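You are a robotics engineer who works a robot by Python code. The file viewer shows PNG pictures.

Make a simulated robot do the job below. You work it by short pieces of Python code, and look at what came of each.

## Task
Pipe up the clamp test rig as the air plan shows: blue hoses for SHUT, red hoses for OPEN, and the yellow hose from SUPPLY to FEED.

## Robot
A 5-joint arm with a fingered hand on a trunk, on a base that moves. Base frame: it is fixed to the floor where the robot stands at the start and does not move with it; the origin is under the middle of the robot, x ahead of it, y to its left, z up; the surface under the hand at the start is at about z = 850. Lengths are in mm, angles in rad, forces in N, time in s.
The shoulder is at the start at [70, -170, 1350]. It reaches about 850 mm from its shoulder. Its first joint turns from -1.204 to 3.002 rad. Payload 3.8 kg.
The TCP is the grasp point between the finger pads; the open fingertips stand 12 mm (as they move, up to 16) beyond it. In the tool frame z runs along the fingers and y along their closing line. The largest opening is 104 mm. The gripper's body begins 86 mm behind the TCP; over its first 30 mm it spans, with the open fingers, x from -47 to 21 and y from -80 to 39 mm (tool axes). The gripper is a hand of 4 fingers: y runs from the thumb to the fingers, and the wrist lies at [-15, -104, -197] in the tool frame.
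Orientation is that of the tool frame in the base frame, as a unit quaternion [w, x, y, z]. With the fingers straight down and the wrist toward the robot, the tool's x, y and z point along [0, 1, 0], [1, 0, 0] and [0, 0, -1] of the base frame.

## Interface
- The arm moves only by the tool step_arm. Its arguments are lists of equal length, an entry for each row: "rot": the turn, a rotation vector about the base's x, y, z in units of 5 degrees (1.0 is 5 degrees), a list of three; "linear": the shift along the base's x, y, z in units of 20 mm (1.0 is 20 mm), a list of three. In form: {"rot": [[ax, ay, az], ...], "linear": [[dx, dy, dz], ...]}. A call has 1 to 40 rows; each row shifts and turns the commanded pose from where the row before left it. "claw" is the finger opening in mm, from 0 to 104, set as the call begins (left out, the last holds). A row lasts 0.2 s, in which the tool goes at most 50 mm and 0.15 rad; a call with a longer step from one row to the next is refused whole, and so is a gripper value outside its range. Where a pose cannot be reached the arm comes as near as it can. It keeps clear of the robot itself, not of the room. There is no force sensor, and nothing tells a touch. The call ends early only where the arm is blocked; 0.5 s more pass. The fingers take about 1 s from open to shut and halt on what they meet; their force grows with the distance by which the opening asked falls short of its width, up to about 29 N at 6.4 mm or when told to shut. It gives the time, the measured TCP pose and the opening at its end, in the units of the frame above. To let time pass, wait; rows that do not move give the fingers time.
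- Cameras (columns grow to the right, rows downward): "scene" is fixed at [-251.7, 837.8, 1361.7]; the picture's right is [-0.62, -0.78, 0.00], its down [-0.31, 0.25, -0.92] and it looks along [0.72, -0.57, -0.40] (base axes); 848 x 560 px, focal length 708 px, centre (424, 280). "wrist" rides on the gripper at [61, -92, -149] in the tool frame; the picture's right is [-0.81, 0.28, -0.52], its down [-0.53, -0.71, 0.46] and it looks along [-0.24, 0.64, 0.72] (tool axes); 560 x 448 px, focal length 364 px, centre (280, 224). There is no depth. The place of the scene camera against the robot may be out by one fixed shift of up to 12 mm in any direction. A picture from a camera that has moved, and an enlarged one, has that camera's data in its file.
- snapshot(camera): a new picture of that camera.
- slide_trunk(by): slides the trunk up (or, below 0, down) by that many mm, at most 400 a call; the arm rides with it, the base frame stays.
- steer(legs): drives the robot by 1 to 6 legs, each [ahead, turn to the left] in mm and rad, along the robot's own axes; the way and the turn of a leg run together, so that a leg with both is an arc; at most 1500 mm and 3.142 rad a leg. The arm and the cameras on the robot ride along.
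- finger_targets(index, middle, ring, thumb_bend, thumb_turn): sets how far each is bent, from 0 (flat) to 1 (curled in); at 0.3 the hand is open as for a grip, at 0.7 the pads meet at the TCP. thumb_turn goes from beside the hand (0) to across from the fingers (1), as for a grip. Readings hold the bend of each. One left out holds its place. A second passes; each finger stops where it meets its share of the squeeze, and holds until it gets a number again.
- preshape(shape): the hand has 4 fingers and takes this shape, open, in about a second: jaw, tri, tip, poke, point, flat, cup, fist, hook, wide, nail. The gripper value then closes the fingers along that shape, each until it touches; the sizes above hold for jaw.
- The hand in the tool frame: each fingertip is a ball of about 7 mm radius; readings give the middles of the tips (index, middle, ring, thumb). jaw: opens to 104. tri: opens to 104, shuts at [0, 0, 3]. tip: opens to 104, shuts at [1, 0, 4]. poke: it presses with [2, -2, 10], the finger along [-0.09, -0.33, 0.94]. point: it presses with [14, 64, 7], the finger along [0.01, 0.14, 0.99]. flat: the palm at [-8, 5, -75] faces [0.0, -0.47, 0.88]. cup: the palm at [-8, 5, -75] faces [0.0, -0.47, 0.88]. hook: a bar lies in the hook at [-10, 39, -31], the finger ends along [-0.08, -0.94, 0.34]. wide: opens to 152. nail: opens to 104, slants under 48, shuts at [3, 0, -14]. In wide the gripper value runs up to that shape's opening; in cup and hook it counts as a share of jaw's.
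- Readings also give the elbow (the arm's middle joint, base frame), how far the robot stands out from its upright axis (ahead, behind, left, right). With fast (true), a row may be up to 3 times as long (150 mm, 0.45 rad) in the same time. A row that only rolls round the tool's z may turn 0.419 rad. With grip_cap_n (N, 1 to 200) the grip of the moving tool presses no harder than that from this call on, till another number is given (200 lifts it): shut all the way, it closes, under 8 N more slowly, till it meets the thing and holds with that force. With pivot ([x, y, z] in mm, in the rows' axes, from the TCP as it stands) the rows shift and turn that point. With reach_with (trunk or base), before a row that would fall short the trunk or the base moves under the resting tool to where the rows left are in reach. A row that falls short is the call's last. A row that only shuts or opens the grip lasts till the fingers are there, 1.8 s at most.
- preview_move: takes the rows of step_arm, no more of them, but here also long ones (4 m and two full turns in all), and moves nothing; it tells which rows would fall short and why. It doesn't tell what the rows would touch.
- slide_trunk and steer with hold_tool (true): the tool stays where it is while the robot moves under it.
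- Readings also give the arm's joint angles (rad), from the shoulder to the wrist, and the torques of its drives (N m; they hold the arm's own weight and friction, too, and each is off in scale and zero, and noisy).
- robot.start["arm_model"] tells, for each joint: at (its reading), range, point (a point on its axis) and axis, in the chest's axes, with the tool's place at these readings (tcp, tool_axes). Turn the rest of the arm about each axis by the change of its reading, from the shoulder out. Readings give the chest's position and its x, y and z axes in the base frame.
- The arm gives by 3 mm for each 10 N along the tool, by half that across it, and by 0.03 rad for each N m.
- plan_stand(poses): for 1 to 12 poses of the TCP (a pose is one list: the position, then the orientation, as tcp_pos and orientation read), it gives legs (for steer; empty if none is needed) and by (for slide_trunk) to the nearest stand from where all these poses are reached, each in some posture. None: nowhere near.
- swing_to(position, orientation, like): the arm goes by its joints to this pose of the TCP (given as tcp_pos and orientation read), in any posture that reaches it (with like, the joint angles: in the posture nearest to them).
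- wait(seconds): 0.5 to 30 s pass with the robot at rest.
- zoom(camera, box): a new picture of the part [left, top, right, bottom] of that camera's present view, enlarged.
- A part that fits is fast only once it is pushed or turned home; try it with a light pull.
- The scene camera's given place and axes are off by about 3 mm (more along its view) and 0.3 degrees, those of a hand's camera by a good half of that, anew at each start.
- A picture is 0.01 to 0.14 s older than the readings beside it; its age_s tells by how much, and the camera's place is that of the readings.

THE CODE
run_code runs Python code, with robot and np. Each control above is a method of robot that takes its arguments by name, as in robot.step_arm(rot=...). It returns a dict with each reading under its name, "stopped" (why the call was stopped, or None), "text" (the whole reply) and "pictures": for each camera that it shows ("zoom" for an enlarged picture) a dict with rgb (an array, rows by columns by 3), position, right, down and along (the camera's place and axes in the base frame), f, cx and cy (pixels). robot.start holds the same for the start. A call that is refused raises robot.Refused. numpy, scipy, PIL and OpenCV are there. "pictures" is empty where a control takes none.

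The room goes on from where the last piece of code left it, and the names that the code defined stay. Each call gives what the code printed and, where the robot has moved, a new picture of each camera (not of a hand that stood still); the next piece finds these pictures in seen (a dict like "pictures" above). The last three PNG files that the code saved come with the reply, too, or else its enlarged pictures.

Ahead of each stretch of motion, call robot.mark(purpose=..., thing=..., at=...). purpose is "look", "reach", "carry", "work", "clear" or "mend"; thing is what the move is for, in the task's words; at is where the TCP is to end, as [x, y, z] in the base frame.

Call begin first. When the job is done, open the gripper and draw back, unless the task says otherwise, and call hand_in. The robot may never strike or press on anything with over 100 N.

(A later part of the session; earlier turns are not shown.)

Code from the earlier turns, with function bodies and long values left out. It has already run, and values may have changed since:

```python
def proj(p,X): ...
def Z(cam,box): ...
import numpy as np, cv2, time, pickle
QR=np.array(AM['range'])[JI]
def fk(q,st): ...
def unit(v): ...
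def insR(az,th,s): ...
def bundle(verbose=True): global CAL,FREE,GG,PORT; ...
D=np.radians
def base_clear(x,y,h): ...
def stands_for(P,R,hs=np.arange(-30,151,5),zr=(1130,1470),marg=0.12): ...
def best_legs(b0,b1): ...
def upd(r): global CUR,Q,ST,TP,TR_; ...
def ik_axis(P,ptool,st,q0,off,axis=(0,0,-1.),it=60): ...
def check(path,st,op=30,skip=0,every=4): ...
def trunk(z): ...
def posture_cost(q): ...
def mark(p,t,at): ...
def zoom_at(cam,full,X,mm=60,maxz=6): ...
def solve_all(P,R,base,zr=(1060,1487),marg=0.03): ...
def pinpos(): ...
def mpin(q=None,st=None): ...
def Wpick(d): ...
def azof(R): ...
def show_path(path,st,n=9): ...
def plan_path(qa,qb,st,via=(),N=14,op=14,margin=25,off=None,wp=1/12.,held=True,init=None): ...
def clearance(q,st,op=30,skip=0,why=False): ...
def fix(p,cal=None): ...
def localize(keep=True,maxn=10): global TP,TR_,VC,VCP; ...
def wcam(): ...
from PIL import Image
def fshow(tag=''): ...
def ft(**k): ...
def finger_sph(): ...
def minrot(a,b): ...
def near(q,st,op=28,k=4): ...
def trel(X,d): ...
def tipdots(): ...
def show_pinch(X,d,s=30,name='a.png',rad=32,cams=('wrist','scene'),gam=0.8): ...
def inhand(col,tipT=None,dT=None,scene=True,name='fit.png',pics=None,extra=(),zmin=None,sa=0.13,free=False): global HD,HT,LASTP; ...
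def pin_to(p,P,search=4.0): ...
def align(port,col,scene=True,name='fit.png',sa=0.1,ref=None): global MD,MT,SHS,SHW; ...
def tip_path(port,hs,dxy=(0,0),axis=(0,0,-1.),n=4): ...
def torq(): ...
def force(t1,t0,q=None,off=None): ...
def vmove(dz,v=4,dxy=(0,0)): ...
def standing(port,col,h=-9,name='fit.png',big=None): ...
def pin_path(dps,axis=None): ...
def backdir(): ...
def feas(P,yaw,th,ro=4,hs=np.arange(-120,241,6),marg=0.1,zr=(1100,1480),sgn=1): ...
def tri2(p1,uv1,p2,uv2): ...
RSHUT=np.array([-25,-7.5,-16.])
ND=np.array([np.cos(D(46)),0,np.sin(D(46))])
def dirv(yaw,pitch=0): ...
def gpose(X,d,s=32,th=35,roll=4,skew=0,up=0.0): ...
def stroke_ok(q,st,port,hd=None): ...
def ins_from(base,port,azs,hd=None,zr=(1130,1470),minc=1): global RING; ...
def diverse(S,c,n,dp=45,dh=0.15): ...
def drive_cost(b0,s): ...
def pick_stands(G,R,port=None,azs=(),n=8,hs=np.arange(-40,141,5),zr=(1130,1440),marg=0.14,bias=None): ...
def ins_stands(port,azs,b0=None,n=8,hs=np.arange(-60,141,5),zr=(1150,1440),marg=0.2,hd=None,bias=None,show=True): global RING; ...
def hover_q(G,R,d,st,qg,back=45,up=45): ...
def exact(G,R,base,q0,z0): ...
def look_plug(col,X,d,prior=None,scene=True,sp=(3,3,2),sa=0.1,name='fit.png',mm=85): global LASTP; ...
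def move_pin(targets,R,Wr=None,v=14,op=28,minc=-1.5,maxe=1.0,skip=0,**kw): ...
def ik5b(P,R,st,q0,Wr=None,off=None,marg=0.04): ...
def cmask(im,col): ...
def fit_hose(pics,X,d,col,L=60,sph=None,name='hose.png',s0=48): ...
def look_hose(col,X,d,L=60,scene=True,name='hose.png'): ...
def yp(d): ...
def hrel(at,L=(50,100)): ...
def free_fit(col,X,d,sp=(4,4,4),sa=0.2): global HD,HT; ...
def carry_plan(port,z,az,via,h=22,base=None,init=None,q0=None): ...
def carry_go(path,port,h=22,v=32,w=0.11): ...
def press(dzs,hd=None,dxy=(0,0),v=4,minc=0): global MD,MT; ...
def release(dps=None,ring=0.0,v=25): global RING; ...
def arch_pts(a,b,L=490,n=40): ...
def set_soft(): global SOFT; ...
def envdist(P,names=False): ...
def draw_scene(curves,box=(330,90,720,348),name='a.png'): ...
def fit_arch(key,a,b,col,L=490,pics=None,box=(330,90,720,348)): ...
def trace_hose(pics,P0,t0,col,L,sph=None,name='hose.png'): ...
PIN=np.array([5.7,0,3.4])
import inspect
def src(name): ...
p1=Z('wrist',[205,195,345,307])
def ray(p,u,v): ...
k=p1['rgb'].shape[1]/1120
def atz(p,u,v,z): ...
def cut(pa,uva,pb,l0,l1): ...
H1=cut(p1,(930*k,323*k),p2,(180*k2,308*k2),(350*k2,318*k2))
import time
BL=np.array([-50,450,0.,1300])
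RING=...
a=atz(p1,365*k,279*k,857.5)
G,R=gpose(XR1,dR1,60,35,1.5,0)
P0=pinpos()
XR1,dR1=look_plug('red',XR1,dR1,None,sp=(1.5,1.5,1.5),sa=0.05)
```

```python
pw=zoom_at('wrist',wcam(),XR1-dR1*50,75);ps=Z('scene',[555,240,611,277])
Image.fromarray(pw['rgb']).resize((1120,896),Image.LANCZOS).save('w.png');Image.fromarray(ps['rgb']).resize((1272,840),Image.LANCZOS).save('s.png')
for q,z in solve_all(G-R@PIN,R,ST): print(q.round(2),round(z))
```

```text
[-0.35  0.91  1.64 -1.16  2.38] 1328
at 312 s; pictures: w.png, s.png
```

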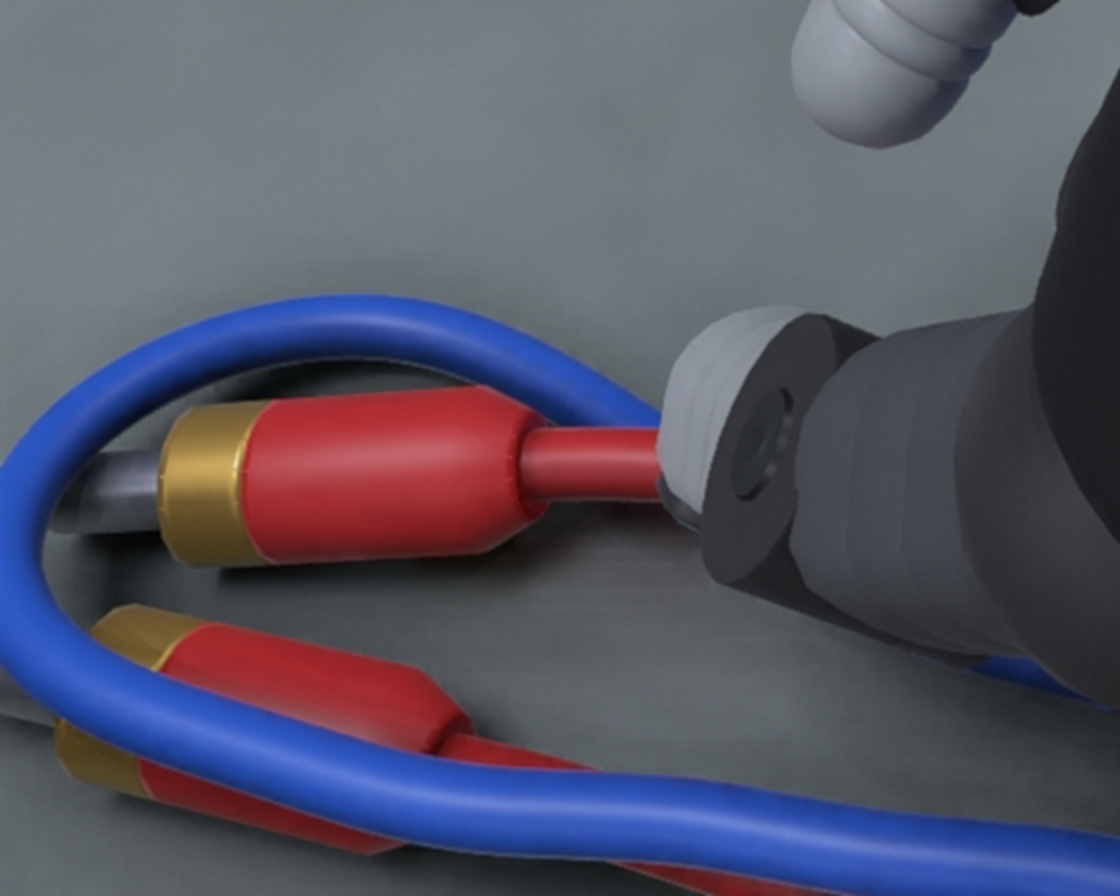

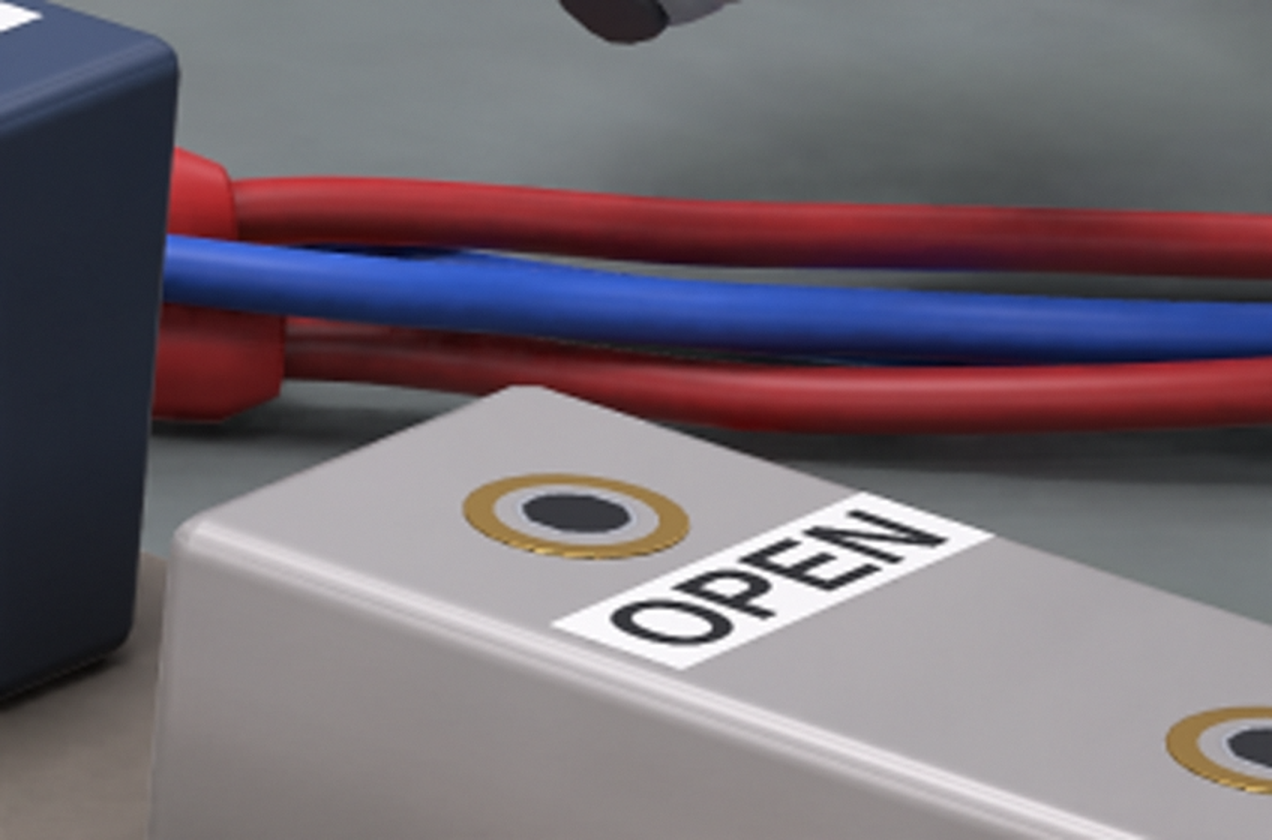

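```python
kw=pw['rgb'].shape[1]/1120;ks=ps['rgb'].shape[1]/1272
def tri(pa,a,pb,b):
    o1,r1=ray(pa,*a);o2,r2=ray(pb,*b);t=np.linalg.lstsq(np.c_[r1,-r2],o2-o1,rcond=None)[0];A,B=o1+r1*t[0],o2+r2*t[1];return A,B
A,B=tri(pw,(533*kw,464*kw),ps,(225*ks,212*ks));print('rear',A.round(1),B.round(1))
Hh=cut(pw,(650*kw,465*kw),ps,(300*ks,210*ks),(500*ks,217*ks));print('hose',Hh.round(1),proj(fix(ps),Hh)/ks)
A2,B2=tri(pw,(203*kw,485*kw),p1,(365*k,279*k));print('collar',A2.round(1),B2.round(1))
print('R2 rear',[a.round(1) for a in tri(pw,(448*kw,760*kw),ps,(275*ks,347*ks))])
print('B upper',cut(pw,(700*kw,817*kw),ps,(300*ks,282*ks),(600*ks,303*ks)).round(1))
```

```text
rear [ 604.1 -219.3  860.7] [ 603.3 -219.6  860.1]
hose [ 598.9 -227.9  859.6] [324.32 210.85]
collar [ 616.6 -194.1  863.7] [ 615.5 -194.3  862.7]
R2 rear [array([ 584.8, -203.7,  857.7]), array([ 583.8, -204.2,  857. ])]
B upper [ 566.1 -218.8  863.2]
at 312 s; pictures: none, as the robot has not moved
```

```python
dR1=dirv(56,-3) if True else None
print(dR1)
XR1=np.array([604,-219.4,860.5])+dR1*48
G,R=gpose(XR1,dR1,60,35,1.5,0);G[2]=860.2
sol=solve_all(G-R@PIN,R,ST);print(G.round(1),[(q.round(2),round(z)) for q,z in sol])
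trunk(sol[0][1])
move_pin([G-dR1*10+[0,0,50],G+[0,0,13]],R,Wr=Wpick(dR1),v=24,skip=3)
trel(XR1,dR1)
show_pinch(XR1,dR1,60,rad=45)
```

```text
[ 0.56  0.83 -0.05]
[ 597.3 -229.3  860.2] [(array([-0.39,  0.95,  1.66, -1.1 ,  2.41]), 1324)]
t 313.4 stopped None tcp [578.5, -251.2, 961.3] op 16.3 st [-84.8, -358.0, 1.172, 1322.0] q [-0.63, 1.26, 2.0, -1.47, 2.97] model-meas [1.1, -0.0, 1.6] 0.13
end err 0.0 [-1.7  1.3  0. ] [('ttip', 'table', 15.9), ('itip', 'table', 17.2), ('rtip', 'table', 18.6)]
path: min clear (18.6, 'rtip', 'table') at 1.0 self 215 z 874.0 963.0 len 113.0
t 315.8 stopped None tcp [593.5, -235.6, 875.2] op 16.3 st [-85.5, -356.9, 1.172, 1326.2] q [-0.44, 0.99, 1.7, -1.11, 2.49] model-meas [0.2, 1.0, 0.2] 0.14
   joints allow a turn about the tool's z of : [0.0, 0.0]
   rows 10 end err [-0.1, -0.8, 2.4] [-0.33, 0.35, -0.21]
  theta 36.7 side -0.3 {'i': [60.8, 15.3, 13.9], 'm': [92.8, -13.6, 32.3], 'r': [108.7, 99.0, 14.0], 't': [62.2, -16.5, 13.6]} op 16.3
at 316 s; pictures: scene, wrist, a.png
```

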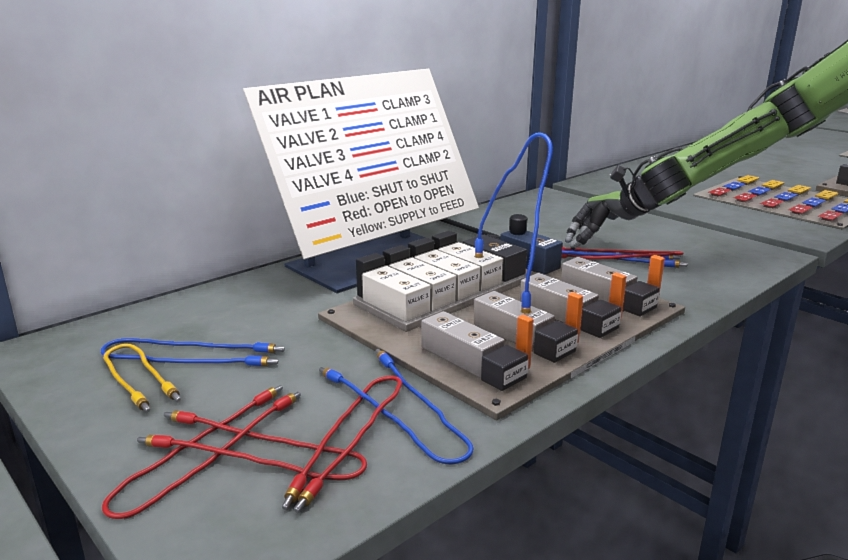

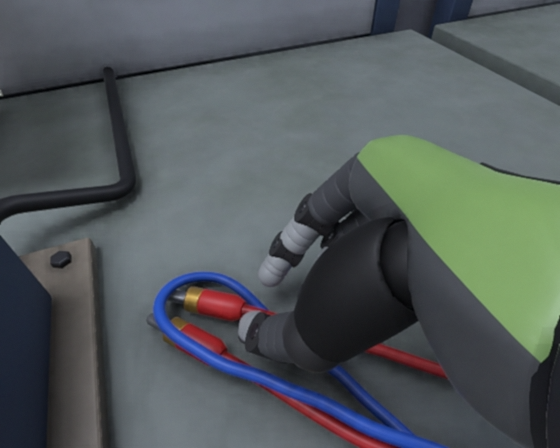

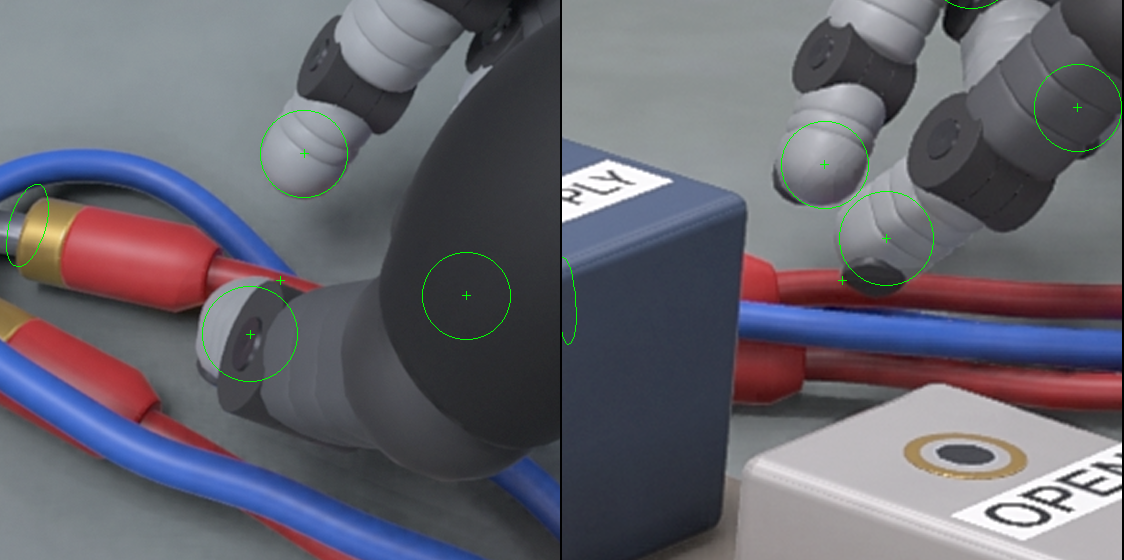

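```python
XR1=XR1+[0,0,-0.9]
mark('reach','red hose',pinpos()+[0,0,-15])
move_pin([pinpos()+[0.3,-0.2,-14.6]],TR_,Wr=Wpick(dR1),v=10,skip=3)
trel(XR1,dR1)
show_pinch(XR1,dR1,60,rad=34)
```

```text
end err 0.0 [ 1.4 -1.1 -0.1] [('ttip', 'table', 2.4), ('itip', 'table', 3.5), ('rtip', 'table', 6.4)]
path: min clear (6.4, 'rtip', 'table') at 1.0 self 206 z 861.0 875.0 len 14.0
t 316.7 stopped None tcp [595.2, -234.9, 859.8] op 16.1 st [-85.6, -356.8, 1.172, 1326.3] q [-0.4, 0.94, 1.65, -1.09, 2.42] model-meas [-1.0, 0.4, 0.8] 0.1
   joints allow a turn about the tool's z of : [0.0, 0.0]
   rows 3 end err [1.4, 0.9, -1.0] [0.47, -0.02, 0.14]
  theta 35.4 side -0.1 {'i': [58.5, 16.0, -0.7], 'm': [90.2, -12.9, 18.4], 'r': [106.1, 99.8, 0.5], 't': [59.7, -14.0, -1.1]} op 16.1
at 317 s; pictures: scene, wrist, a.png
```

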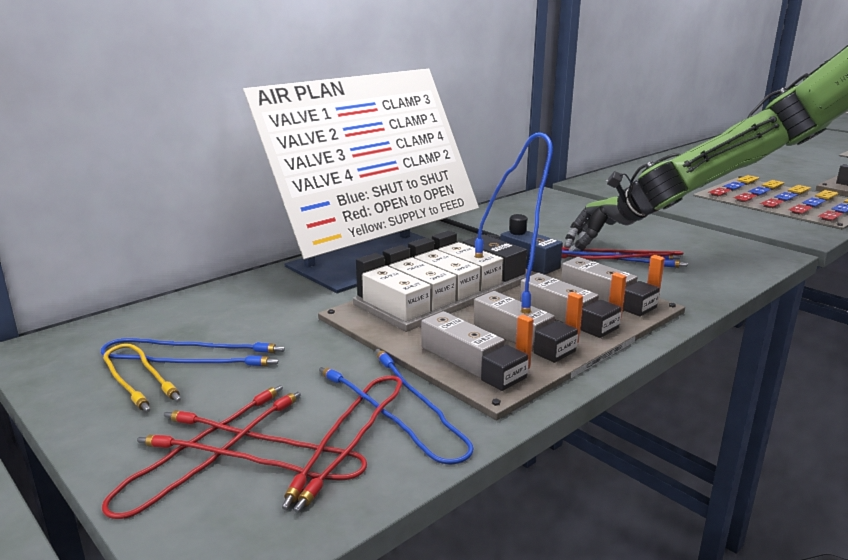

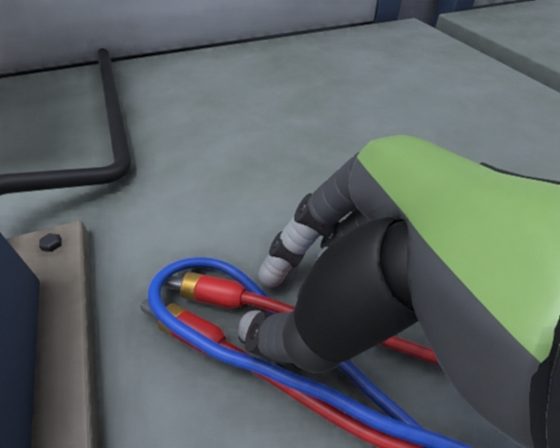

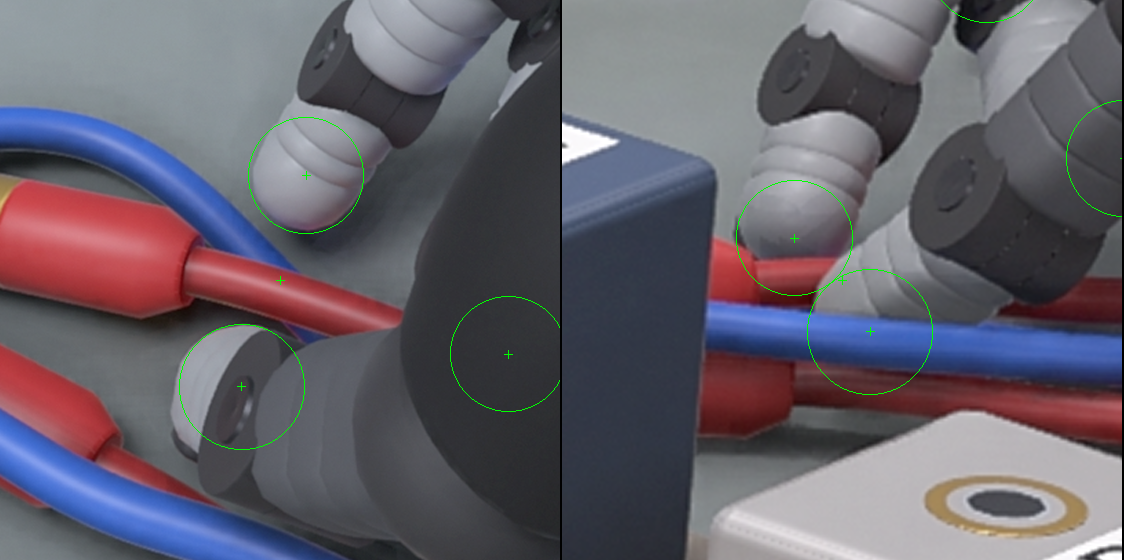

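```python
ft(index=0.70,thumb_bend=0.70,thumb_turn=0.96)
show_pinch(XR1,dR1,60,rad=34)
```

```text
{'index': 0.7, 'thumb_bend': 0.7, 'thumb_turn': 0.96} t 317.9 fingers op 3.4 bend [0.66, 0.86, 0.0, 0.75, 0.99] [[6.7, 9.3, 4.7], [-8.8, -14.2, -29.8], [-32.0, 98.5, -24.3], [6.0, -7.8, 3.8]]
at 319 s; pictures: scene, wrist, a.png
```

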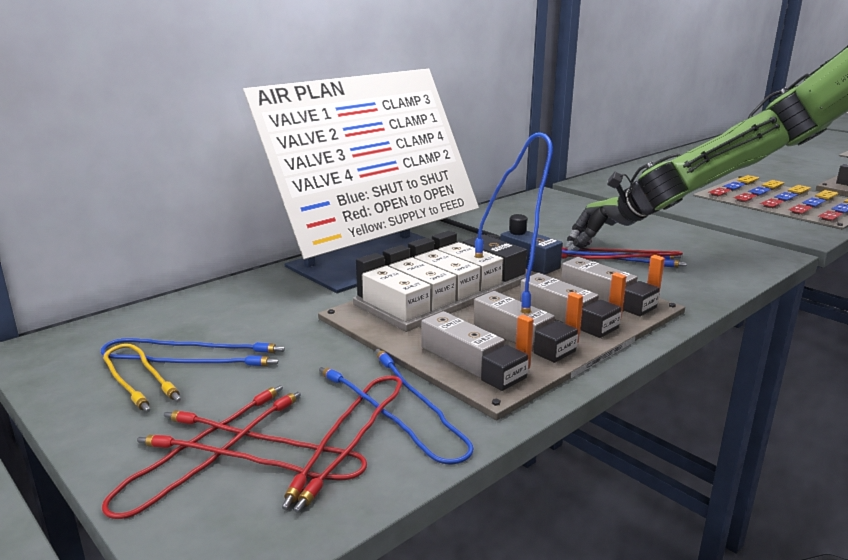

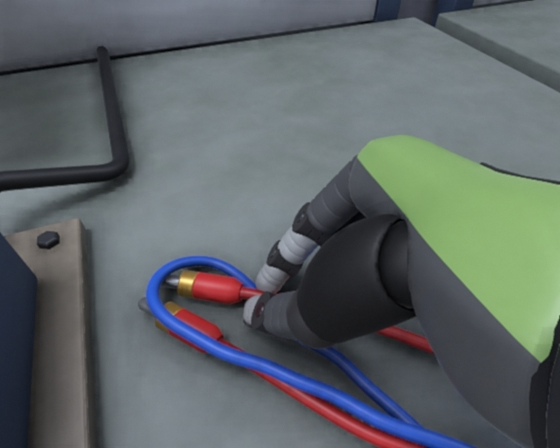

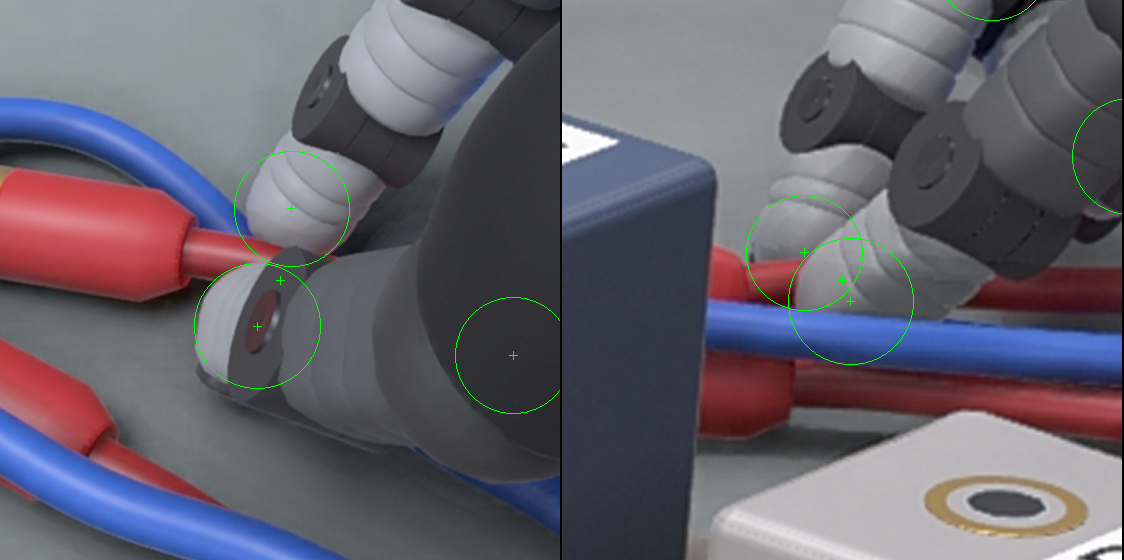

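```python
P0=pinpos();dh=unit(dR1*[1,1,0])
mark('carry','red hose',PORT['V4O']+[0,0,45])
move_pin([P0-dh*5+[0,0,2.5],P0-dh*13+[0,0,6],P0-dh*16+[0,0,16],P0-dh*15+[0,0,34]],TR_,Wr=Wpick(dR1),v=12,skip=3,op=6)
fshow()
X,d=look_plug('red',pinpos()+dR1*58,dR1,None,sp=(2,2,3),sa=0.15,mm=110)
```

```text
end err 0.0 [-3.   2.3 -0.1] [('ttip', 'table', 36.5), ('rtip', 'table', 36.9), ('itip', 'table', 37.1)]
path: min clear (5.7, 'rtip', 'table') at 0.0 self 207 z 861.0 894.0 len 43.0
t 322.0 stopped None tcp [585.4, -248.4, 893.0] op 3.4 st [-85.4, -356.8, 1.172, 1326.2] q [-0.59, 1.12, 1.79, -1.1, 2.69] model-meas [1.2, 1.7, 1.5] 0.29
   joints allow a turn about the tool's z of : [0.0, 0.0]
   rows 6 end err [-0.9, -0.7, -0.6] [-0.01, 0.27, 0.13]
 t 322.0 fingers op 3.4 bend [0.65, 0.86, 0.0, 0.75, 0.99] [[6.0, 11.0, 5.1], [-8.8, -14.2, -29.8], [-32.0, 98.5, -24.3], [4.9, -8.0, 3.8]] 
fit n [55, 50] err 0.11 tip [622.6, -192.3, 887.9] yaw 56.9 pitch -6.5
  theta 42.5 side -0.9 {'i': [59.7, 10.5, -2.3], 'm': [93.8, -15.2, 13.4], 'r': [108.9, 97.3, -6.3], 't': [61.1, -8.5, -2.1]} op 3.4
at 322 s; pictures: scene, wrist, fit.png
```

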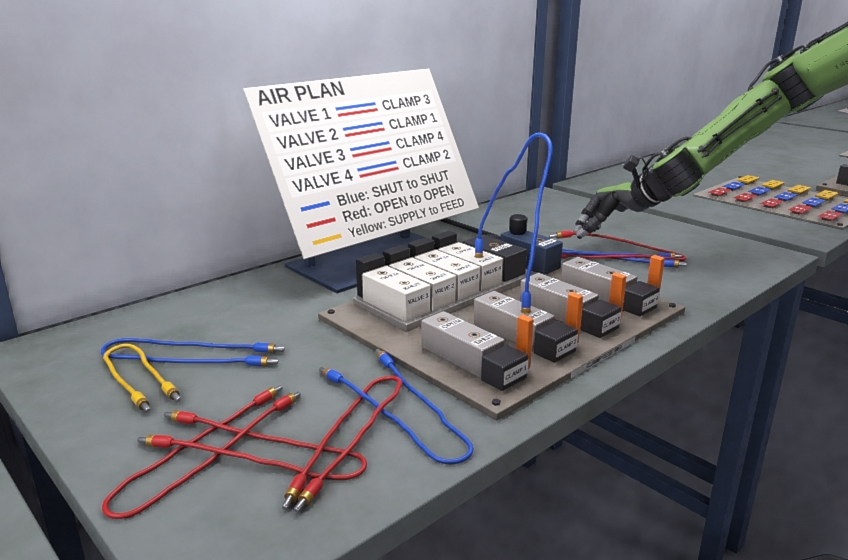

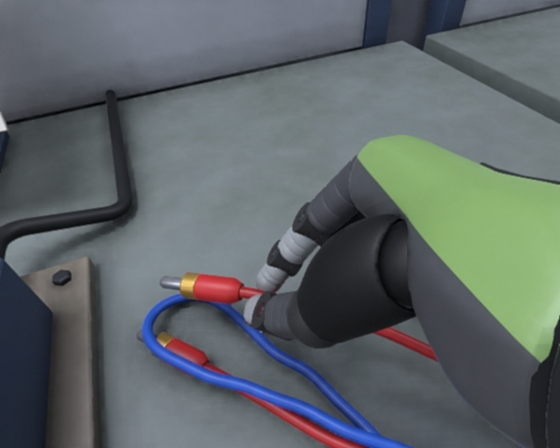

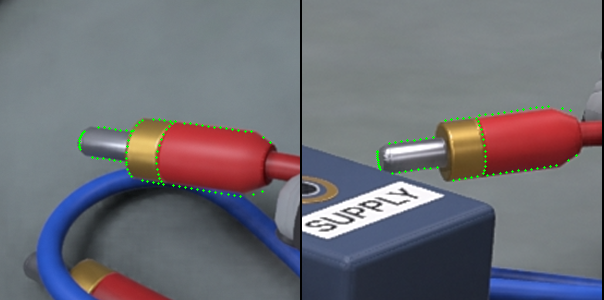

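```python
print(src('inhand')[1] if src('inhand') else '')
HT=TR_.T@(X-TP);HD=TR_.T@d
ft(ring=0.78);ft(ring=0.78)
RING=np.array(CUR['fingertips'][2])
X,d=inhand('red')
```

```text
(col, tipT=None, dT=None, scene=True, name='fit.png', pics=None, extra=(), zmin=None, sa=0.13, free=False)
{'ring': 0.78} t 323.3 fingers op 3.1 bend [0.65, 0.86, 0.37, 0.72, 0.99] [[6.0, 11.0, 5.1], [-8.8, -14.2, -29.8], [-33.2, 47.7, 4.3], [5.4, -7.7, 3.6]] 
{'ring': 0.78} t 324.6 fingers op 3.6 bend [0.64, 0.86, 0.76, 0.7, 0.99] [[5.6, 12.3, 5.9], [-8.8, -14.2, -29.8], [-24.9, -5.0, -10.0], [6.0, -6.8, 3.6]] 
t 324.6 n [52, 36] tip [635.8, -204.9, 878.1] yaw/pitch 41 -15.0 | theta 52.1 side 14.5 op 3.6 s/y/deep {'i': [57.2, 9.9, 1.3], 'm': [99.7, -7.4, -7.7], 'r': [91.8, 2.4, 16.3], 't': [63.5, -8.3, 1.3]}
at 325 s; pictures: scene, wrist, fit.png
```

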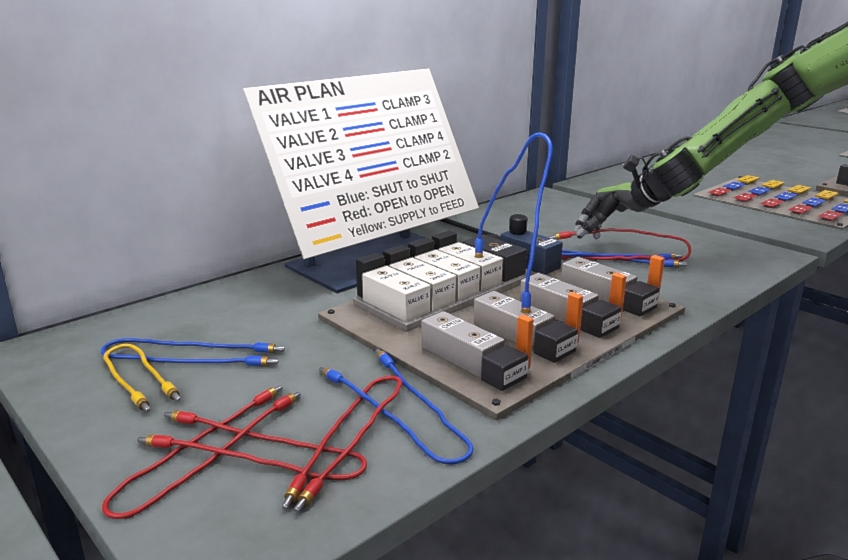

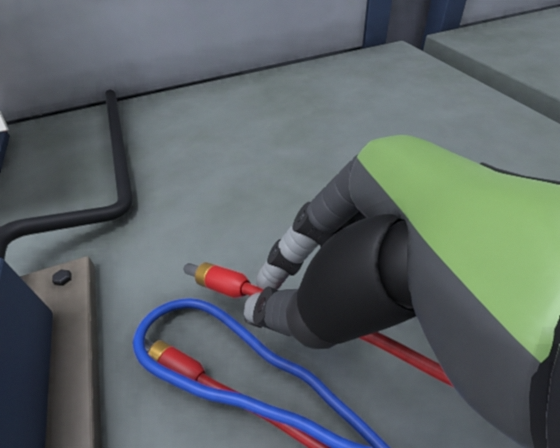

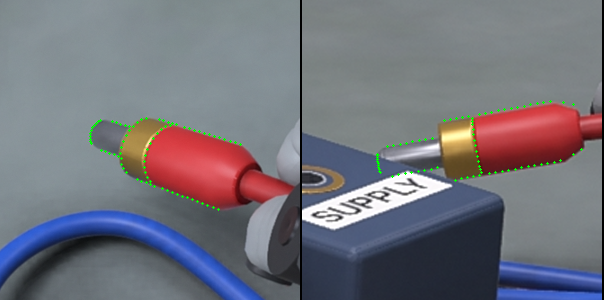

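```python
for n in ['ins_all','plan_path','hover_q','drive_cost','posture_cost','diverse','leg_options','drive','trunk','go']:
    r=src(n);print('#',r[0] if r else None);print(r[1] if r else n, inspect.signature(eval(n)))
```

```text
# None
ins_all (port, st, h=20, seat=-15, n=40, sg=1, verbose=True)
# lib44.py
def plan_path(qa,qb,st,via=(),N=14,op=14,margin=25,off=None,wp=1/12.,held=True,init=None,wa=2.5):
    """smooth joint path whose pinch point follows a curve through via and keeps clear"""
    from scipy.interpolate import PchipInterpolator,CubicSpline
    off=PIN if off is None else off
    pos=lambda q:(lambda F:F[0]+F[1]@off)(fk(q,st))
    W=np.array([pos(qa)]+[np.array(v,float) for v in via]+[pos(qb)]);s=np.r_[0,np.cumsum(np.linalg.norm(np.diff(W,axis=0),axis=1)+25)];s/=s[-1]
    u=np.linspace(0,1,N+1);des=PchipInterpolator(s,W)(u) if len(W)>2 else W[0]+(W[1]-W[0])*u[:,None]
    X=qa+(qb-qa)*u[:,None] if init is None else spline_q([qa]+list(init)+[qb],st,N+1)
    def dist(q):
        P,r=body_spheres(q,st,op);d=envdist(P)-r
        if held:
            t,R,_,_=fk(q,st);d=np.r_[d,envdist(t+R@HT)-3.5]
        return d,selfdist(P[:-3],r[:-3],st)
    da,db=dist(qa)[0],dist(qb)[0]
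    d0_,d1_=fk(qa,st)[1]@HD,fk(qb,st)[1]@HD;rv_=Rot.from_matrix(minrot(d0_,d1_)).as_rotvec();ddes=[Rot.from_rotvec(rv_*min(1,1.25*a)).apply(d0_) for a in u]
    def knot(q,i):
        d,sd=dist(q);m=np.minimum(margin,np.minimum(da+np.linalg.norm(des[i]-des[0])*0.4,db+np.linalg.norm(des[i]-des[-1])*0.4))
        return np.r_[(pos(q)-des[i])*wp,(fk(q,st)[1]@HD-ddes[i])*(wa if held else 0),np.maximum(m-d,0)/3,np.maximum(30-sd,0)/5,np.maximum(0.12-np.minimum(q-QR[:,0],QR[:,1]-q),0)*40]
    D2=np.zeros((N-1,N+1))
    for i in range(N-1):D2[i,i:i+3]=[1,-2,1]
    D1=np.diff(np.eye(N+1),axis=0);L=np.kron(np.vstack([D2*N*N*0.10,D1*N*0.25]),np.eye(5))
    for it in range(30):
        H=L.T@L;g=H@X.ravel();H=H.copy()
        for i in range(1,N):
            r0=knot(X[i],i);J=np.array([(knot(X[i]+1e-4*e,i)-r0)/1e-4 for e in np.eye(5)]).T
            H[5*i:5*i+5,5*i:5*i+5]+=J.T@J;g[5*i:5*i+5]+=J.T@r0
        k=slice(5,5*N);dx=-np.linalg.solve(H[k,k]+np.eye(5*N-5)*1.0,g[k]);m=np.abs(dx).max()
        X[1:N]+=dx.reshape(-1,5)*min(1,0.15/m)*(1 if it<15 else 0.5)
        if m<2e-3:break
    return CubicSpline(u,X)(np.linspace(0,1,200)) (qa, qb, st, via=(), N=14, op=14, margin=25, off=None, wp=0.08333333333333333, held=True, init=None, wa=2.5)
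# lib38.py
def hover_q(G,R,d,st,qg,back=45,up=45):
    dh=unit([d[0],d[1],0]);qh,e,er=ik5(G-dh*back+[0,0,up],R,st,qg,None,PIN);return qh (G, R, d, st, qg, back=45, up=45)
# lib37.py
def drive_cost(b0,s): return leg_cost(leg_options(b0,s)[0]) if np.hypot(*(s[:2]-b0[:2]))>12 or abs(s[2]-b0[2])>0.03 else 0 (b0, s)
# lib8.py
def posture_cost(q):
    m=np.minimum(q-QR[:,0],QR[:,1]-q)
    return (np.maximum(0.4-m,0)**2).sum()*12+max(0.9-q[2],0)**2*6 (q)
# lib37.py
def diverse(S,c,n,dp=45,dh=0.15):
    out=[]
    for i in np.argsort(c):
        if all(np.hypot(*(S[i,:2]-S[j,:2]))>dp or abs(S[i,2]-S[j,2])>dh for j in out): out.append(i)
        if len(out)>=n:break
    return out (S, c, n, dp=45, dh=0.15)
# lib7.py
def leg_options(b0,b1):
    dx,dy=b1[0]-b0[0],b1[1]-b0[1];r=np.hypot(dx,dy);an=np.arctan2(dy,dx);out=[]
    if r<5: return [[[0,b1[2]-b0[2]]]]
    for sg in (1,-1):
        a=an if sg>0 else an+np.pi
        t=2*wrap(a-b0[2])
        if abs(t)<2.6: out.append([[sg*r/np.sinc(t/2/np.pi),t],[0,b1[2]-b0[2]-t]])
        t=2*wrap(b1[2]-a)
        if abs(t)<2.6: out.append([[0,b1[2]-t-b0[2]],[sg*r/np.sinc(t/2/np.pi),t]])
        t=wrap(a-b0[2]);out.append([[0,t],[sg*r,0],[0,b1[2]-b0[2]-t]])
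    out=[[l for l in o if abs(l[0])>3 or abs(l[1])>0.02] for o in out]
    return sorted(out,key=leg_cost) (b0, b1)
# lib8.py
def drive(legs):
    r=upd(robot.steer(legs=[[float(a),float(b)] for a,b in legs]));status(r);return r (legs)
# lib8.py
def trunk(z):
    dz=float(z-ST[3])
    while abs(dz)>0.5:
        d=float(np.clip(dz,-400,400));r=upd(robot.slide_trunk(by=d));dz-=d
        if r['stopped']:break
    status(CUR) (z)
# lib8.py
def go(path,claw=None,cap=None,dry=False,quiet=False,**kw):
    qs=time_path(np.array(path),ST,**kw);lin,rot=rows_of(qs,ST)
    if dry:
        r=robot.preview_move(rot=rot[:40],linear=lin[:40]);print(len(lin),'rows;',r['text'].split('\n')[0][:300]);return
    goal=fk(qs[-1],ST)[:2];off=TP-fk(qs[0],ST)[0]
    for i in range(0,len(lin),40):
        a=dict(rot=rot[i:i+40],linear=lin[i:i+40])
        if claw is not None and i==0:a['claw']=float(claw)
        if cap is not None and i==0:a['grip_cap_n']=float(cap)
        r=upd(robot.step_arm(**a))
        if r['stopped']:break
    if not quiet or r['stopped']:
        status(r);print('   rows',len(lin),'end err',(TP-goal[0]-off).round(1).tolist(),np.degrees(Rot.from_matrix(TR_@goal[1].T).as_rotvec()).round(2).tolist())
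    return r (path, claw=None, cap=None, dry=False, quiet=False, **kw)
at 325 s; pictures: none, as the robot has not moved
```

```python
code='''
def insRh(az,hd):
    th=np.arctan2(hd[2],hd[0]);R=insR(D(az),th,1);return R@minrot(unit(hd),np.array([np.cos(th),0,np.sin(th)]))
def ins_from2(base,port,azs,hd=None,zr=(1100,1480),minc=1,h=45):
    global RING
    hd=ND if hd is None else hd;keep=RING;RING=RSHUT;out=[]
    for az in azs:
        R=insRh(az,hd)
        for q,z in solve_all(PORT[port]+[0,0,h]-R@PIN,R,base,zr,0.12):
            o=stroke2(q,np.r_[base[:3],z],port,hd)
            if o and o[0][0]>minc and o[0][4]>20 and o[1]<25: out.append((az,z,q,o))
    RING=keep;return out
def stroke2(q,st,port,hd):
    P=PORT[port];azs=[];worst=(99,);q0=q
    for hs in ((45,60,82),(32,20,14)):
        q=q0
        for h in hs:
            q,e,a=ik_axis(P+[0,0,h],hd,st,q,PIN,it=30)
            if e>0.1 or a>0.1 or np.minimum(q-QR[:,0],QR[:,1]-q).min()<0.08: return None
            azs.append(azof(fk(q,st)[1]))
            if h in (20,45,82): worst=min(worst,clearance(q,st,12,2,True),key=lambda c:c[0])
    return worst,max(azs)-min(azs)
def stands2(port,azs,hd=None,port2=None,azs2=(),b0=None,n=6,hs=np.arange(-40,151,5),zr=(1130,1450),marg=0.2,bias=None,minc=0,tries=30):
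    global RING
    b0=ST if b0 is None else b0;hd=ND if hd is None else hd;A=[]
    for az in azs:
        R=insRh(az,hd);S=stands_for(PORT[port]+[0,0,45]-R@PIN,R,hs,zr,marg);A.append(np.c_[S,np.full(len(S),az)])
    S=np.vstack(A)
    if not len(S): print('no stand');return S
    pre=np.hypot(S[:,0]-b0[0],S[:,1]-b0[1])/350+np.abs(S[:,2]-b0[2])/0.9+np.array([posture_cost(s[4:9]) for s in S])+(np.array([bias(s) for s in S]) if bias else 0);S=S[np.argsort(pre)[:5000]]
    c=np.array([drive_cost(b0,s)+abs(s[3]-b0[3])/1500+posture_cost(s[4:9])+(bias(s) if bias else 0) for s in S]);out=[]
    for i in diverse(S,c,tries):
        s=S[i];L=best_legs(b0,s);keep=RING;RING=RSHUT;o=stroke2(s[4:9],s[:4],port,hd);RING=keep
        if L is None or o is None or o[0][4]<20 or o[0][0]<minc or o[1]>22: continue
        io=ins_from2(s[:3],port2,azs2) if port2 else []
        out.append(s);print(len(out)-1,round(c[i],2),'az',s[9],s[:4].round(2).tolist(),s[4:9].round(2).tolist(),np.round(L,2).tolist(),o[0][:3],round(o[1]),[(a,round(z),round(o[0][0])) for a,z,q,o in io])
        if len(out)>=n:break
    return np.array(out)
'''
open('lib51.py','w').write(code);exec(code)
print(HD.round(2),ND.round(2),(insRh(-70,HD)@HD).round(3))
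t0=time.time();S=stands2('C2O',[-65,-75,-85,-95],HD,'V4O',[-60,-70,-80,-90,-100],n=10,tries=40);print(time.time()-t0)
```

```text
[0.59 0.25 0.76] [0.69 0.   0.72] [ 0.  0. -1.]
0 2.28 az -65.0 [7.9, 83.0, 1.4, 1448.56] [-0.74, 0.75, 2.15, -1.74, 1.09] [[0.0, 0.15], [449.79, 0.07]] (6.5, 'fa', 'arch') 20 []
1 2.6 az -65.0 [2.27, 133.41, 1.31, 1439.37] [-0.84, 0.83, 2.2, -1.68, 1.12] [[0.0, 0.31], [498.7, -0.17]] (13.7, 'fa', 'arch') 20 []
2 2.97 az -75.0 [-0.92, 202.62, 1.13, 1447.68] [-0.79, 0.81, 2.15, -1.66, 1.08] [[571.75, 0.5], [0.0, -0.53]] (24.7, 'tip_', 'plugC2S') 21 []
3 3.01 az -65.0 [-121.46, -383.84, 1.83, 1292.42] [0.61, 0.91, 0.85, -1.73, 0.45] [[0.0, -0.53], [-44.93, 0.0], [0.0, 1.19]] (21.8, 'tip_', 'plugC2S') 3 []
2.102077007293701
at 325 s; pictures: none, as the robot has not moved
```

```python
print(QR.round(2).tolist())
for b in [(-150,400,0.6),(-250,300,0.9),(-100,480,0.3),(-200,200,1.1),(-120,300,0.6),(-100,250,1.0)]:
    print(b,base_clear(*[np.array([v]) for v in b]))
t0=time.time()
for b in [(-200,250,0.9,1300),(-200,420,0.5,1300)]:
    print(b);S=stands2('C2O',[-60,-70,-80,-90],HD,'V4O',[-60,-70,-80,-90,-100],b0=np.array(b),n=6,tries=30)
print(time.time()-t0)
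```

```text
[[-1.15, 2.97], [-0.4, 2.57], [0.03, 2.51], [-2.01, 2.01], [-3.0, 3.0]]
(-150, 400, 0.6) [119.72]
(-250, 300, 0.9) [208.]
(-100, 480, 0.3) [58.93]
(-200, 200, 1.1) [298.93]
(-120, 300, 0.6) [211.67]
(-100, 250, 1.0) [198.22]
(-200, 250, 0.9, 1300)
0 0.53 az -80.0 [-245.17, 194.6, 0.87, 1419.29] [0.16, 0.71, 1.35, -1.46, 0.3] [[-71.48, 0.0]] (22.8, 'tip_', 'plugC2S') 19 []
1 0.63 az -60.0 [-199.97, 245.07, 0.61, 1386.44] [0.11, 0.58, 1.7, -1.4, -0.16] [[0.0, -0.29]] (18.5, 'tmcp', 'arch') 9 []
2 0.64 az -60.0 [-276.72, 169.6, 0.7, 1285.38] [0.46, 0.59, 1.55, -1.59, -0.28] [[-111.29, -0.18]] (19.6, 'tmcp', 'arch') 4 []
3 0.64 az -80.0 [-273.55, 159.17, 0.87, 1327.07] [0.36, 0.74, 1.4, -1.66, 0.16] [[-116.87, 0.0]] (23.4, 'tip_', 'plugC2S') 8 []
4 0.64 az -70.0 [-244.5, 204.93, 0.7, 1292.06] [0.36, 0.65, 1.65, -1.7, -0.09] [[-63.43, -0.19]] (22.2, 'tip_', 'plugC2S') 5 []
5 0.74 az -80.0 [-296.5, 120.45, 0.96, 1333.21] [0.41, 0.76, 1.25, -1.6, 0.19] [[-161.56, 0.06]] (23.5, 'tip_', 'plugC2S') 7 []
(-200, 420, 0.5, 1300)
0 0.08 az -90.0 [-198.36, 411.76, 0.52, 1424.89] [0.16, 0.69, 1.35, -1.35, 0.16] [[0.0, 1.27], [-8.4, 0.0], [0.0, -1.24]] (25.1, 'tip_', 'plugC2S') 15 [(-80, 1300, 9)]
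1 0.44 az -80.0 [-204.56, 419.34, 0.35, 1326.42] [0.36, 0.59, 1.55, -1.51, -0.23] [[0.0, -0.15]] (23.7, 'tip_', 'plugC2S') 5 [(-70, 1339, 8)]
2 0.46 az -80.0 [-259.76, 389.79, 0.44, 1290.88] [0.51, 0.63, 1.4, -1.52, -0.25] [[-66.97, -0.06]] (23.8, 'tip_', 'plugC2S') 3 []
3 0.56 az -90.0 [-136.96, 451.75, 0.44, 1443.13] [0.01, 0.69, 1.5, -1.33, 0.19] [[70.6, -0.06]] (24.7, 'tip_', 'plugC2S') 20 [(-80, 1363, 9), (-90, 1231, 12)]
4 0.6 az -80.0 [-302.02, 363.81, 0.52, 1271.56] [0.61, 0.68, 1.25, -1.5, -0.25] [[-116.47, 0.01]] (23.9, 'tip_', 'plugC2S') 2 []
5 0.62 az -70.0 [-172.01, 429.93, 0.17, 1297.08] [0.41, 0.43, 1.7, -1.54, -0.53] [[29.83, -0.32]] (22.3, 'tip_', 'plugC2S') 3 []
3.1321141719818115
at 325 s; pictures: none, as the robot has not moved
```

```python
b=np.array([-80,100,1.3,1400])
print('V4O');S=stands2('V4O',[-60,-70,-80,-90,-100],ND,'C2O',[-50,-60,-70,-80,-90],b0=b,n=8,tries=40)
print('C2O ND');S=stands2('C2O',[-50,-60,-70,-80],ND,None,b0=b,n=6,tries=40)
print('C2O HD');S=stands2('C2O',[-45,-55,-65,-75],HD,None,b0=b,n=6,tries=40)
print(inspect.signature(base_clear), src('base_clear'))
```

```text
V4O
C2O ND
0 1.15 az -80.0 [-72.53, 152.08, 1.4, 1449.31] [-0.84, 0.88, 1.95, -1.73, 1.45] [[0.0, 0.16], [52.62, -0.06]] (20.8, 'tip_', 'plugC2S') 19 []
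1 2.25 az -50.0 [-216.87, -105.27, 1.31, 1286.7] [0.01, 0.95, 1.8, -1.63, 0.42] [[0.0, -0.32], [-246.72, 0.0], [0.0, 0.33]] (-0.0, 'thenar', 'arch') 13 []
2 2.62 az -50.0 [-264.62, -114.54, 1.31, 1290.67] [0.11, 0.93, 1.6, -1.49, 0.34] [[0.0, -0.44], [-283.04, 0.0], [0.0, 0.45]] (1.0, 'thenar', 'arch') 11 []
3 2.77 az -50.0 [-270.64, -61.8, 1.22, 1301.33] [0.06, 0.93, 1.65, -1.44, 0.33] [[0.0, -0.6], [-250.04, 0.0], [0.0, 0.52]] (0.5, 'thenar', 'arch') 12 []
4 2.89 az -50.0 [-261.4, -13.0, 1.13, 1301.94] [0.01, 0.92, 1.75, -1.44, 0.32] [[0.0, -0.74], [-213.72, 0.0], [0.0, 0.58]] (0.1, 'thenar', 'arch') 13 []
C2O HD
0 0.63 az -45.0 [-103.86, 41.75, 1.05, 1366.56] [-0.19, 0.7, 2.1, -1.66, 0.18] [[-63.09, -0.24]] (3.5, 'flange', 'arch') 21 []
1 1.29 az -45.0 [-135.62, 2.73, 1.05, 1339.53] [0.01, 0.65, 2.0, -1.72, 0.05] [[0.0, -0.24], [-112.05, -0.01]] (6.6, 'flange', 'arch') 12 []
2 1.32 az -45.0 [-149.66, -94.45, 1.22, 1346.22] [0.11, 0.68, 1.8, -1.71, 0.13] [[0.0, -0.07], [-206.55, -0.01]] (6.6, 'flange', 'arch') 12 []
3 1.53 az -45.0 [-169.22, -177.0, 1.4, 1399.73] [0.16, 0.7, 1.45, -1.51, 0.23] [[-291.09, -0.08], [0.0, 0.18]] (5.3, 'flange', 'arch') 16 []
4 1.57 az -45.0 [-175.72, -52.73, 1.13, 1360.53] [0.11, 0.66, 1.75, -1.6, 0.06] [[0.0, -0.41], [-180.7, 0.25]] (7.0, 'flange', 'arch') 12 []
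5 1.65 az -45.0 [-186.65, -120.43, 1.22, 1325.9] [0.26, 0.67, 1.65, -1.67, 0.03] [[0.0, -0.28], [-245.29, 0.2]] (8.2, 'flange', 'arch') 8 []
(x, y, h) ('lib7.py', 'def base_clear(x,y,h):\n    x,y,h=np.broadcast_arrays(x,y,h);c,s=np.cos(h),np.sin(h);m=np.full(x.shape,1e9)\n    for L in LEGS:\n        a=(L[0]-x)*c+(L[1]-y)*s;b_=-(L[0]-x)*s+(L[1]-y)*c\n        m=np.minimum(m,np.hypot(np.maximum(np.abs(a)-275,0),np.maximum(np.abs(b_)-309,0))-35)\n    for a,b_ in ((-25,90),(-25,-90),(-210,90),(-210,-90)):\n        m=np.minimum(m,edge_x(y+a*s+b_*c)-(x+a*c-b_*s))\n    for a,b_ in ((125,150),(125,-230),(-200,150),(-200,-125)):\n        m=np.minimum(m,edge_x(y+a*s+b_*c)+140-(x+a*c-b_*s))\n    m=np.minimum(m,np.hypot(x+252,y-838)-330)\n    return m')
at 325 s; pictures: none, as the robot has not moved
```

```python
S=stands2('V4O',[80,85,90,95,100],HD,None,n=8,tries=40,minc=5)
```

```text
at 325 s; pictures: none, as the robot has not moved
```

```python
for az in (60,70,80,90,100,110):
    R=insRh(az,HD);S=stands_for(PORT['V4O']+[0,0,45]-R@PIN,R,np.arange(30,131,5),(1100,1450),0.2)
    c=np.array([drive_cost(ST,s)+posture_cost(s[4:9]) for s in S]);keep=RING;RING=RSHUT
    for i in diverse(S,c,3):
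        s=S[i];print(az,round(c[i],2),s[:4].round(2).tolist(),s[4:9].round(2).tolist(),stroke2(s[4:9],s[:4],'V4O',HD))
    RING=keep
```

```text
60 0.66 [-65.54, -288.93, 1.4, 1297.75] [-0.84, 1.81, 1.2, 0.61, 0.37] ((-5.1, 'imcp', 'arch', 'self', 250, 'ua'), 41.87671925506662)
60 0.83 [-68.23, -303.12, 1.22, 1134.0] [-0.69, 2.18, 1.2, 0.79, 0.64] ((-7.9, 'iprox', 'arch', 'self', 218, 'ua'), 10.927334126934184)
60 0.87 [-37.52, -254.37, 1.13, 1185.06] [-0.69, 2.16, 1.45, 0.59, 0.55] ((-10.5, 'iprox', 'arch', 'self', 220, 'ua'), 22.589290016645585)
70 0.73 [-71.86, -312.33, 1.31, 1158.05] [-0.74, 2.07, 1.05, 0.97, 0.45] ((-5.0, 'ipip', 'plugV4S', 'self', 231, 'ua'), 10.79847646965704)
70 0.77 [-8.28, -199.4, 1.05, 1202.74] [-0.69, 2.15, 1.55, 0.66, 0.34] ((-5.7, 'iprox', 'arch', 'self', 223, 'ua'), 27.838728527772112)
70 0.8 [-52.43, -269.41, 1.22, 1194.96] [-0.74, 2.07, 1.25, 0.83, 0.38] ((-5.1, 'ipip', 'plugV4S', 'self', 232, 'ua'), 18.16496500089933)
80 0.53 [-60.35, -282.15, 1.31, 1197.35] [-0.79, 2.0, 1.05, 1.06, 0.24] ((-3.7, 'ipip', 'plugV4S', 'self', 239, 'ua'), 14.004881828299666)
80 0.76 [-77.66, -325.45, 1.48, 1210.38] [-0.84, 1.87, 0.8, 1.18, 0.23] ((-3.1, 'ipip', 'plugV4S', 'self', 249, 'ua'), 11.09673472074686)
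80 0.82 [-0.01, -182.54, 1.05, 1219.78] [-0.74, 2.12, 1.5, 0.8, 0.16] ((-4.9, 'ipip', 'plugV4S', 'self', 228, 'ua'), 28.22526227738137)
90 0.62 [-41.55, -242.47, 1.22, 1184.68] [-0.79, 2.07, 1.1, 1.17, 0.1] ((-0.3, 'rmcp', 'arch', 'self', 233, 'ua'), 13.618200964842273)
90 0.82 [0.1, -181.67, 1.05, 1192.56] [-0.74, 2.17, 1.4, 1.01, 0.06] ((-1.6, 'rmcp', 'arch', 'self', 223, 'ua'), 20.03186900840207)
90 0.83 [-58.37, -288.17, 1.31, 1105.89] [-0.74, 2.1, 0.85, 1.39, 0.21] ((2.3, 'rmcp', 'arch', 'self', 229, 'ua'), 3.383540778750927)
100 0.71 [-23.62, -214.05, 1.13, 1128.48] [-0.74, 2.2, 1.1, 1.36, 0.01] ((5.5, 'rpip', 'arch', 'self', 219, 'ua'), 7.583779319122627)
100 0.71 [-54.62, -265.2, 1.31, 1102.29] [-0.79, 2.1, 0.75, 1.58, 0.05] ((5.5, 'rpip', 'arch', 'self', 229, 'ua'), 2.293113646347777)
100 1.08 [35.96, -136.14, 0.96, 1213.67] [-0.79, 2.23, 1.5, 1.03, -0.13] None
110 0.76 [-35.48, -226.32, 1.22, 1122.77] [-0.84, 2.16, 0.85, 1.6, -0.14] ((7.0, 'rpip', 'arch', 'self', 224, 'ua'), 5.827504128249828)
110 0.99 [3.98, -173.59, 1.05, 1150.17] [-0.79, 2.27, 1.2, 1.38, -0.18] ((6.0, 'rpip', 'arch', 'self', 214, 'ua'), 16.830906913223288)
110 1.24 [35.6, -140.38, 0.96, 1180.48] [-0.79, 2.3, 1.4, 1.22, -0.22] None
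at 325 s; pictures: none, as the robot has not moved
```

```python
for a in (130,160,190,220):
    b=ST[:3]+[a*np.cos(ST[2]),a*np.sin(ST[2]),0]
    print(a,b.round(1),[(az,round(z),q.round(2).tolist(),round(o[0][0]),round(o[1])) for az,z,q,o in ins_from2(b,'V4O',[95,100,105,110],HD,zr=(1080,1480))])
```

```text
130 [ -35.  -237.1    1.2] [(95, 1098, [-0.69, 2.19, 1.04, 1.37, 0.14], 6, 3)]
160 [ -23.4 -209.4    1.2] [(95, 1216, [-0.84, 2.08, 1.19, 1.15, -0.03], 1, 20), (100, 1199, [-0.84, 2.11, 1.13, 1.25, -0.08], 5, 18), (105, 1179, [-0.85, 2.14, 1.06, 1.36, -0.13], 6, 16), (110, 1156, [-0.85, 2.18, 0.99, 1.48, -0.18], 6, 13)]
190 [ -11.7 -181.8    1.2] []
220 [  -0.1 -154.2    1.2] []
at 325 s; pictures: none, as the robot has not moved
```

```python
b=ST[:3]+[155*np.cos(ST[2]),155*np.sin(ST[2]),0]
sol=ins_from2(b,'V4O',[102],HD,zr=(1080,1480));az,zf,qi,o=sol[0];stf=np.r_[b,zf];print(zf,qi.round(2),o)
qm,e,a=ik_axis(np.array([640,-30,1110.]),HD,stf,qi,PIN,(0,0.25,-0.97));print(qm.round(2),e,a,azof(fk(qm,stf)[1]),mpin(qm,ST).round(),clearance(qm,stf,8,0,True))
path=plan_path(Q,qm,ST,via=[(588,-238,990)],op=6);show_path(path,ST);print(check(path,ST,6))
```

```text
1175.4197244965485 [-0.83  2.14  1.08  1.33 -0.08] ((5.5, 'rpip', 'arch', 'self', 228, 'ua'), 14.32865099833677)
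[-1.02  2.17  0.25  1.98 -0.83] 64.72655310208543 15.84563394516 96.35117959298645 [ 640. -152. 1253.] (63.6, 'cam', 'sign', 'self', 225, 'ua')
  tip [636.0, -203.0, 879.0] yaw 41 pitch -15 az 54 (27.8, 'rtip', 'table')
  tip [609.0, -162.0, 872.0] yaw 97 pitch -31 az 99 (42.9, 'ttip', 'table')
  tip [558.0, -199.0, 919.0] yaw 147 pitch -42 az 118 (87.4, 'idip', 'knob')
  tip [555.0, -228.0, 970.0] yaw 173 pitch -55 az 79 (128.5, 'itip', 'knob')
  tip [572.0, -223.0, 1010.0] yaw 170 pitch -70 az 81 (157.9, 'itip', 'knob')
  tip [592.0, -203.0, 1052.0] yaw 129 pitch -78 az 87 (184.4, 'itip', 'knob')
  tip [612.0, -181.0, 1097.0] yaw 88 pitch -75 az 93 (212.9, 'cam', 'wall')
  tip [638.0, -158.0, 1144.0] yaw 63 pitch -71 az 95 (190.1, 'cam', 'wall')
  tip [657.0, -135.0, 1195.0] yaw 47 pitch -66 az 96 (183.6, 'cam', 'wall')
path: min clear (27.8, 'rtip', 'table') at 0.0 self 225 z 894.0 1257.0 len 421.0
(np.float64(27.845870297929196), np.float64(224.60633989121806))
at 325 s; pictures: none, as the robot has not moved
```

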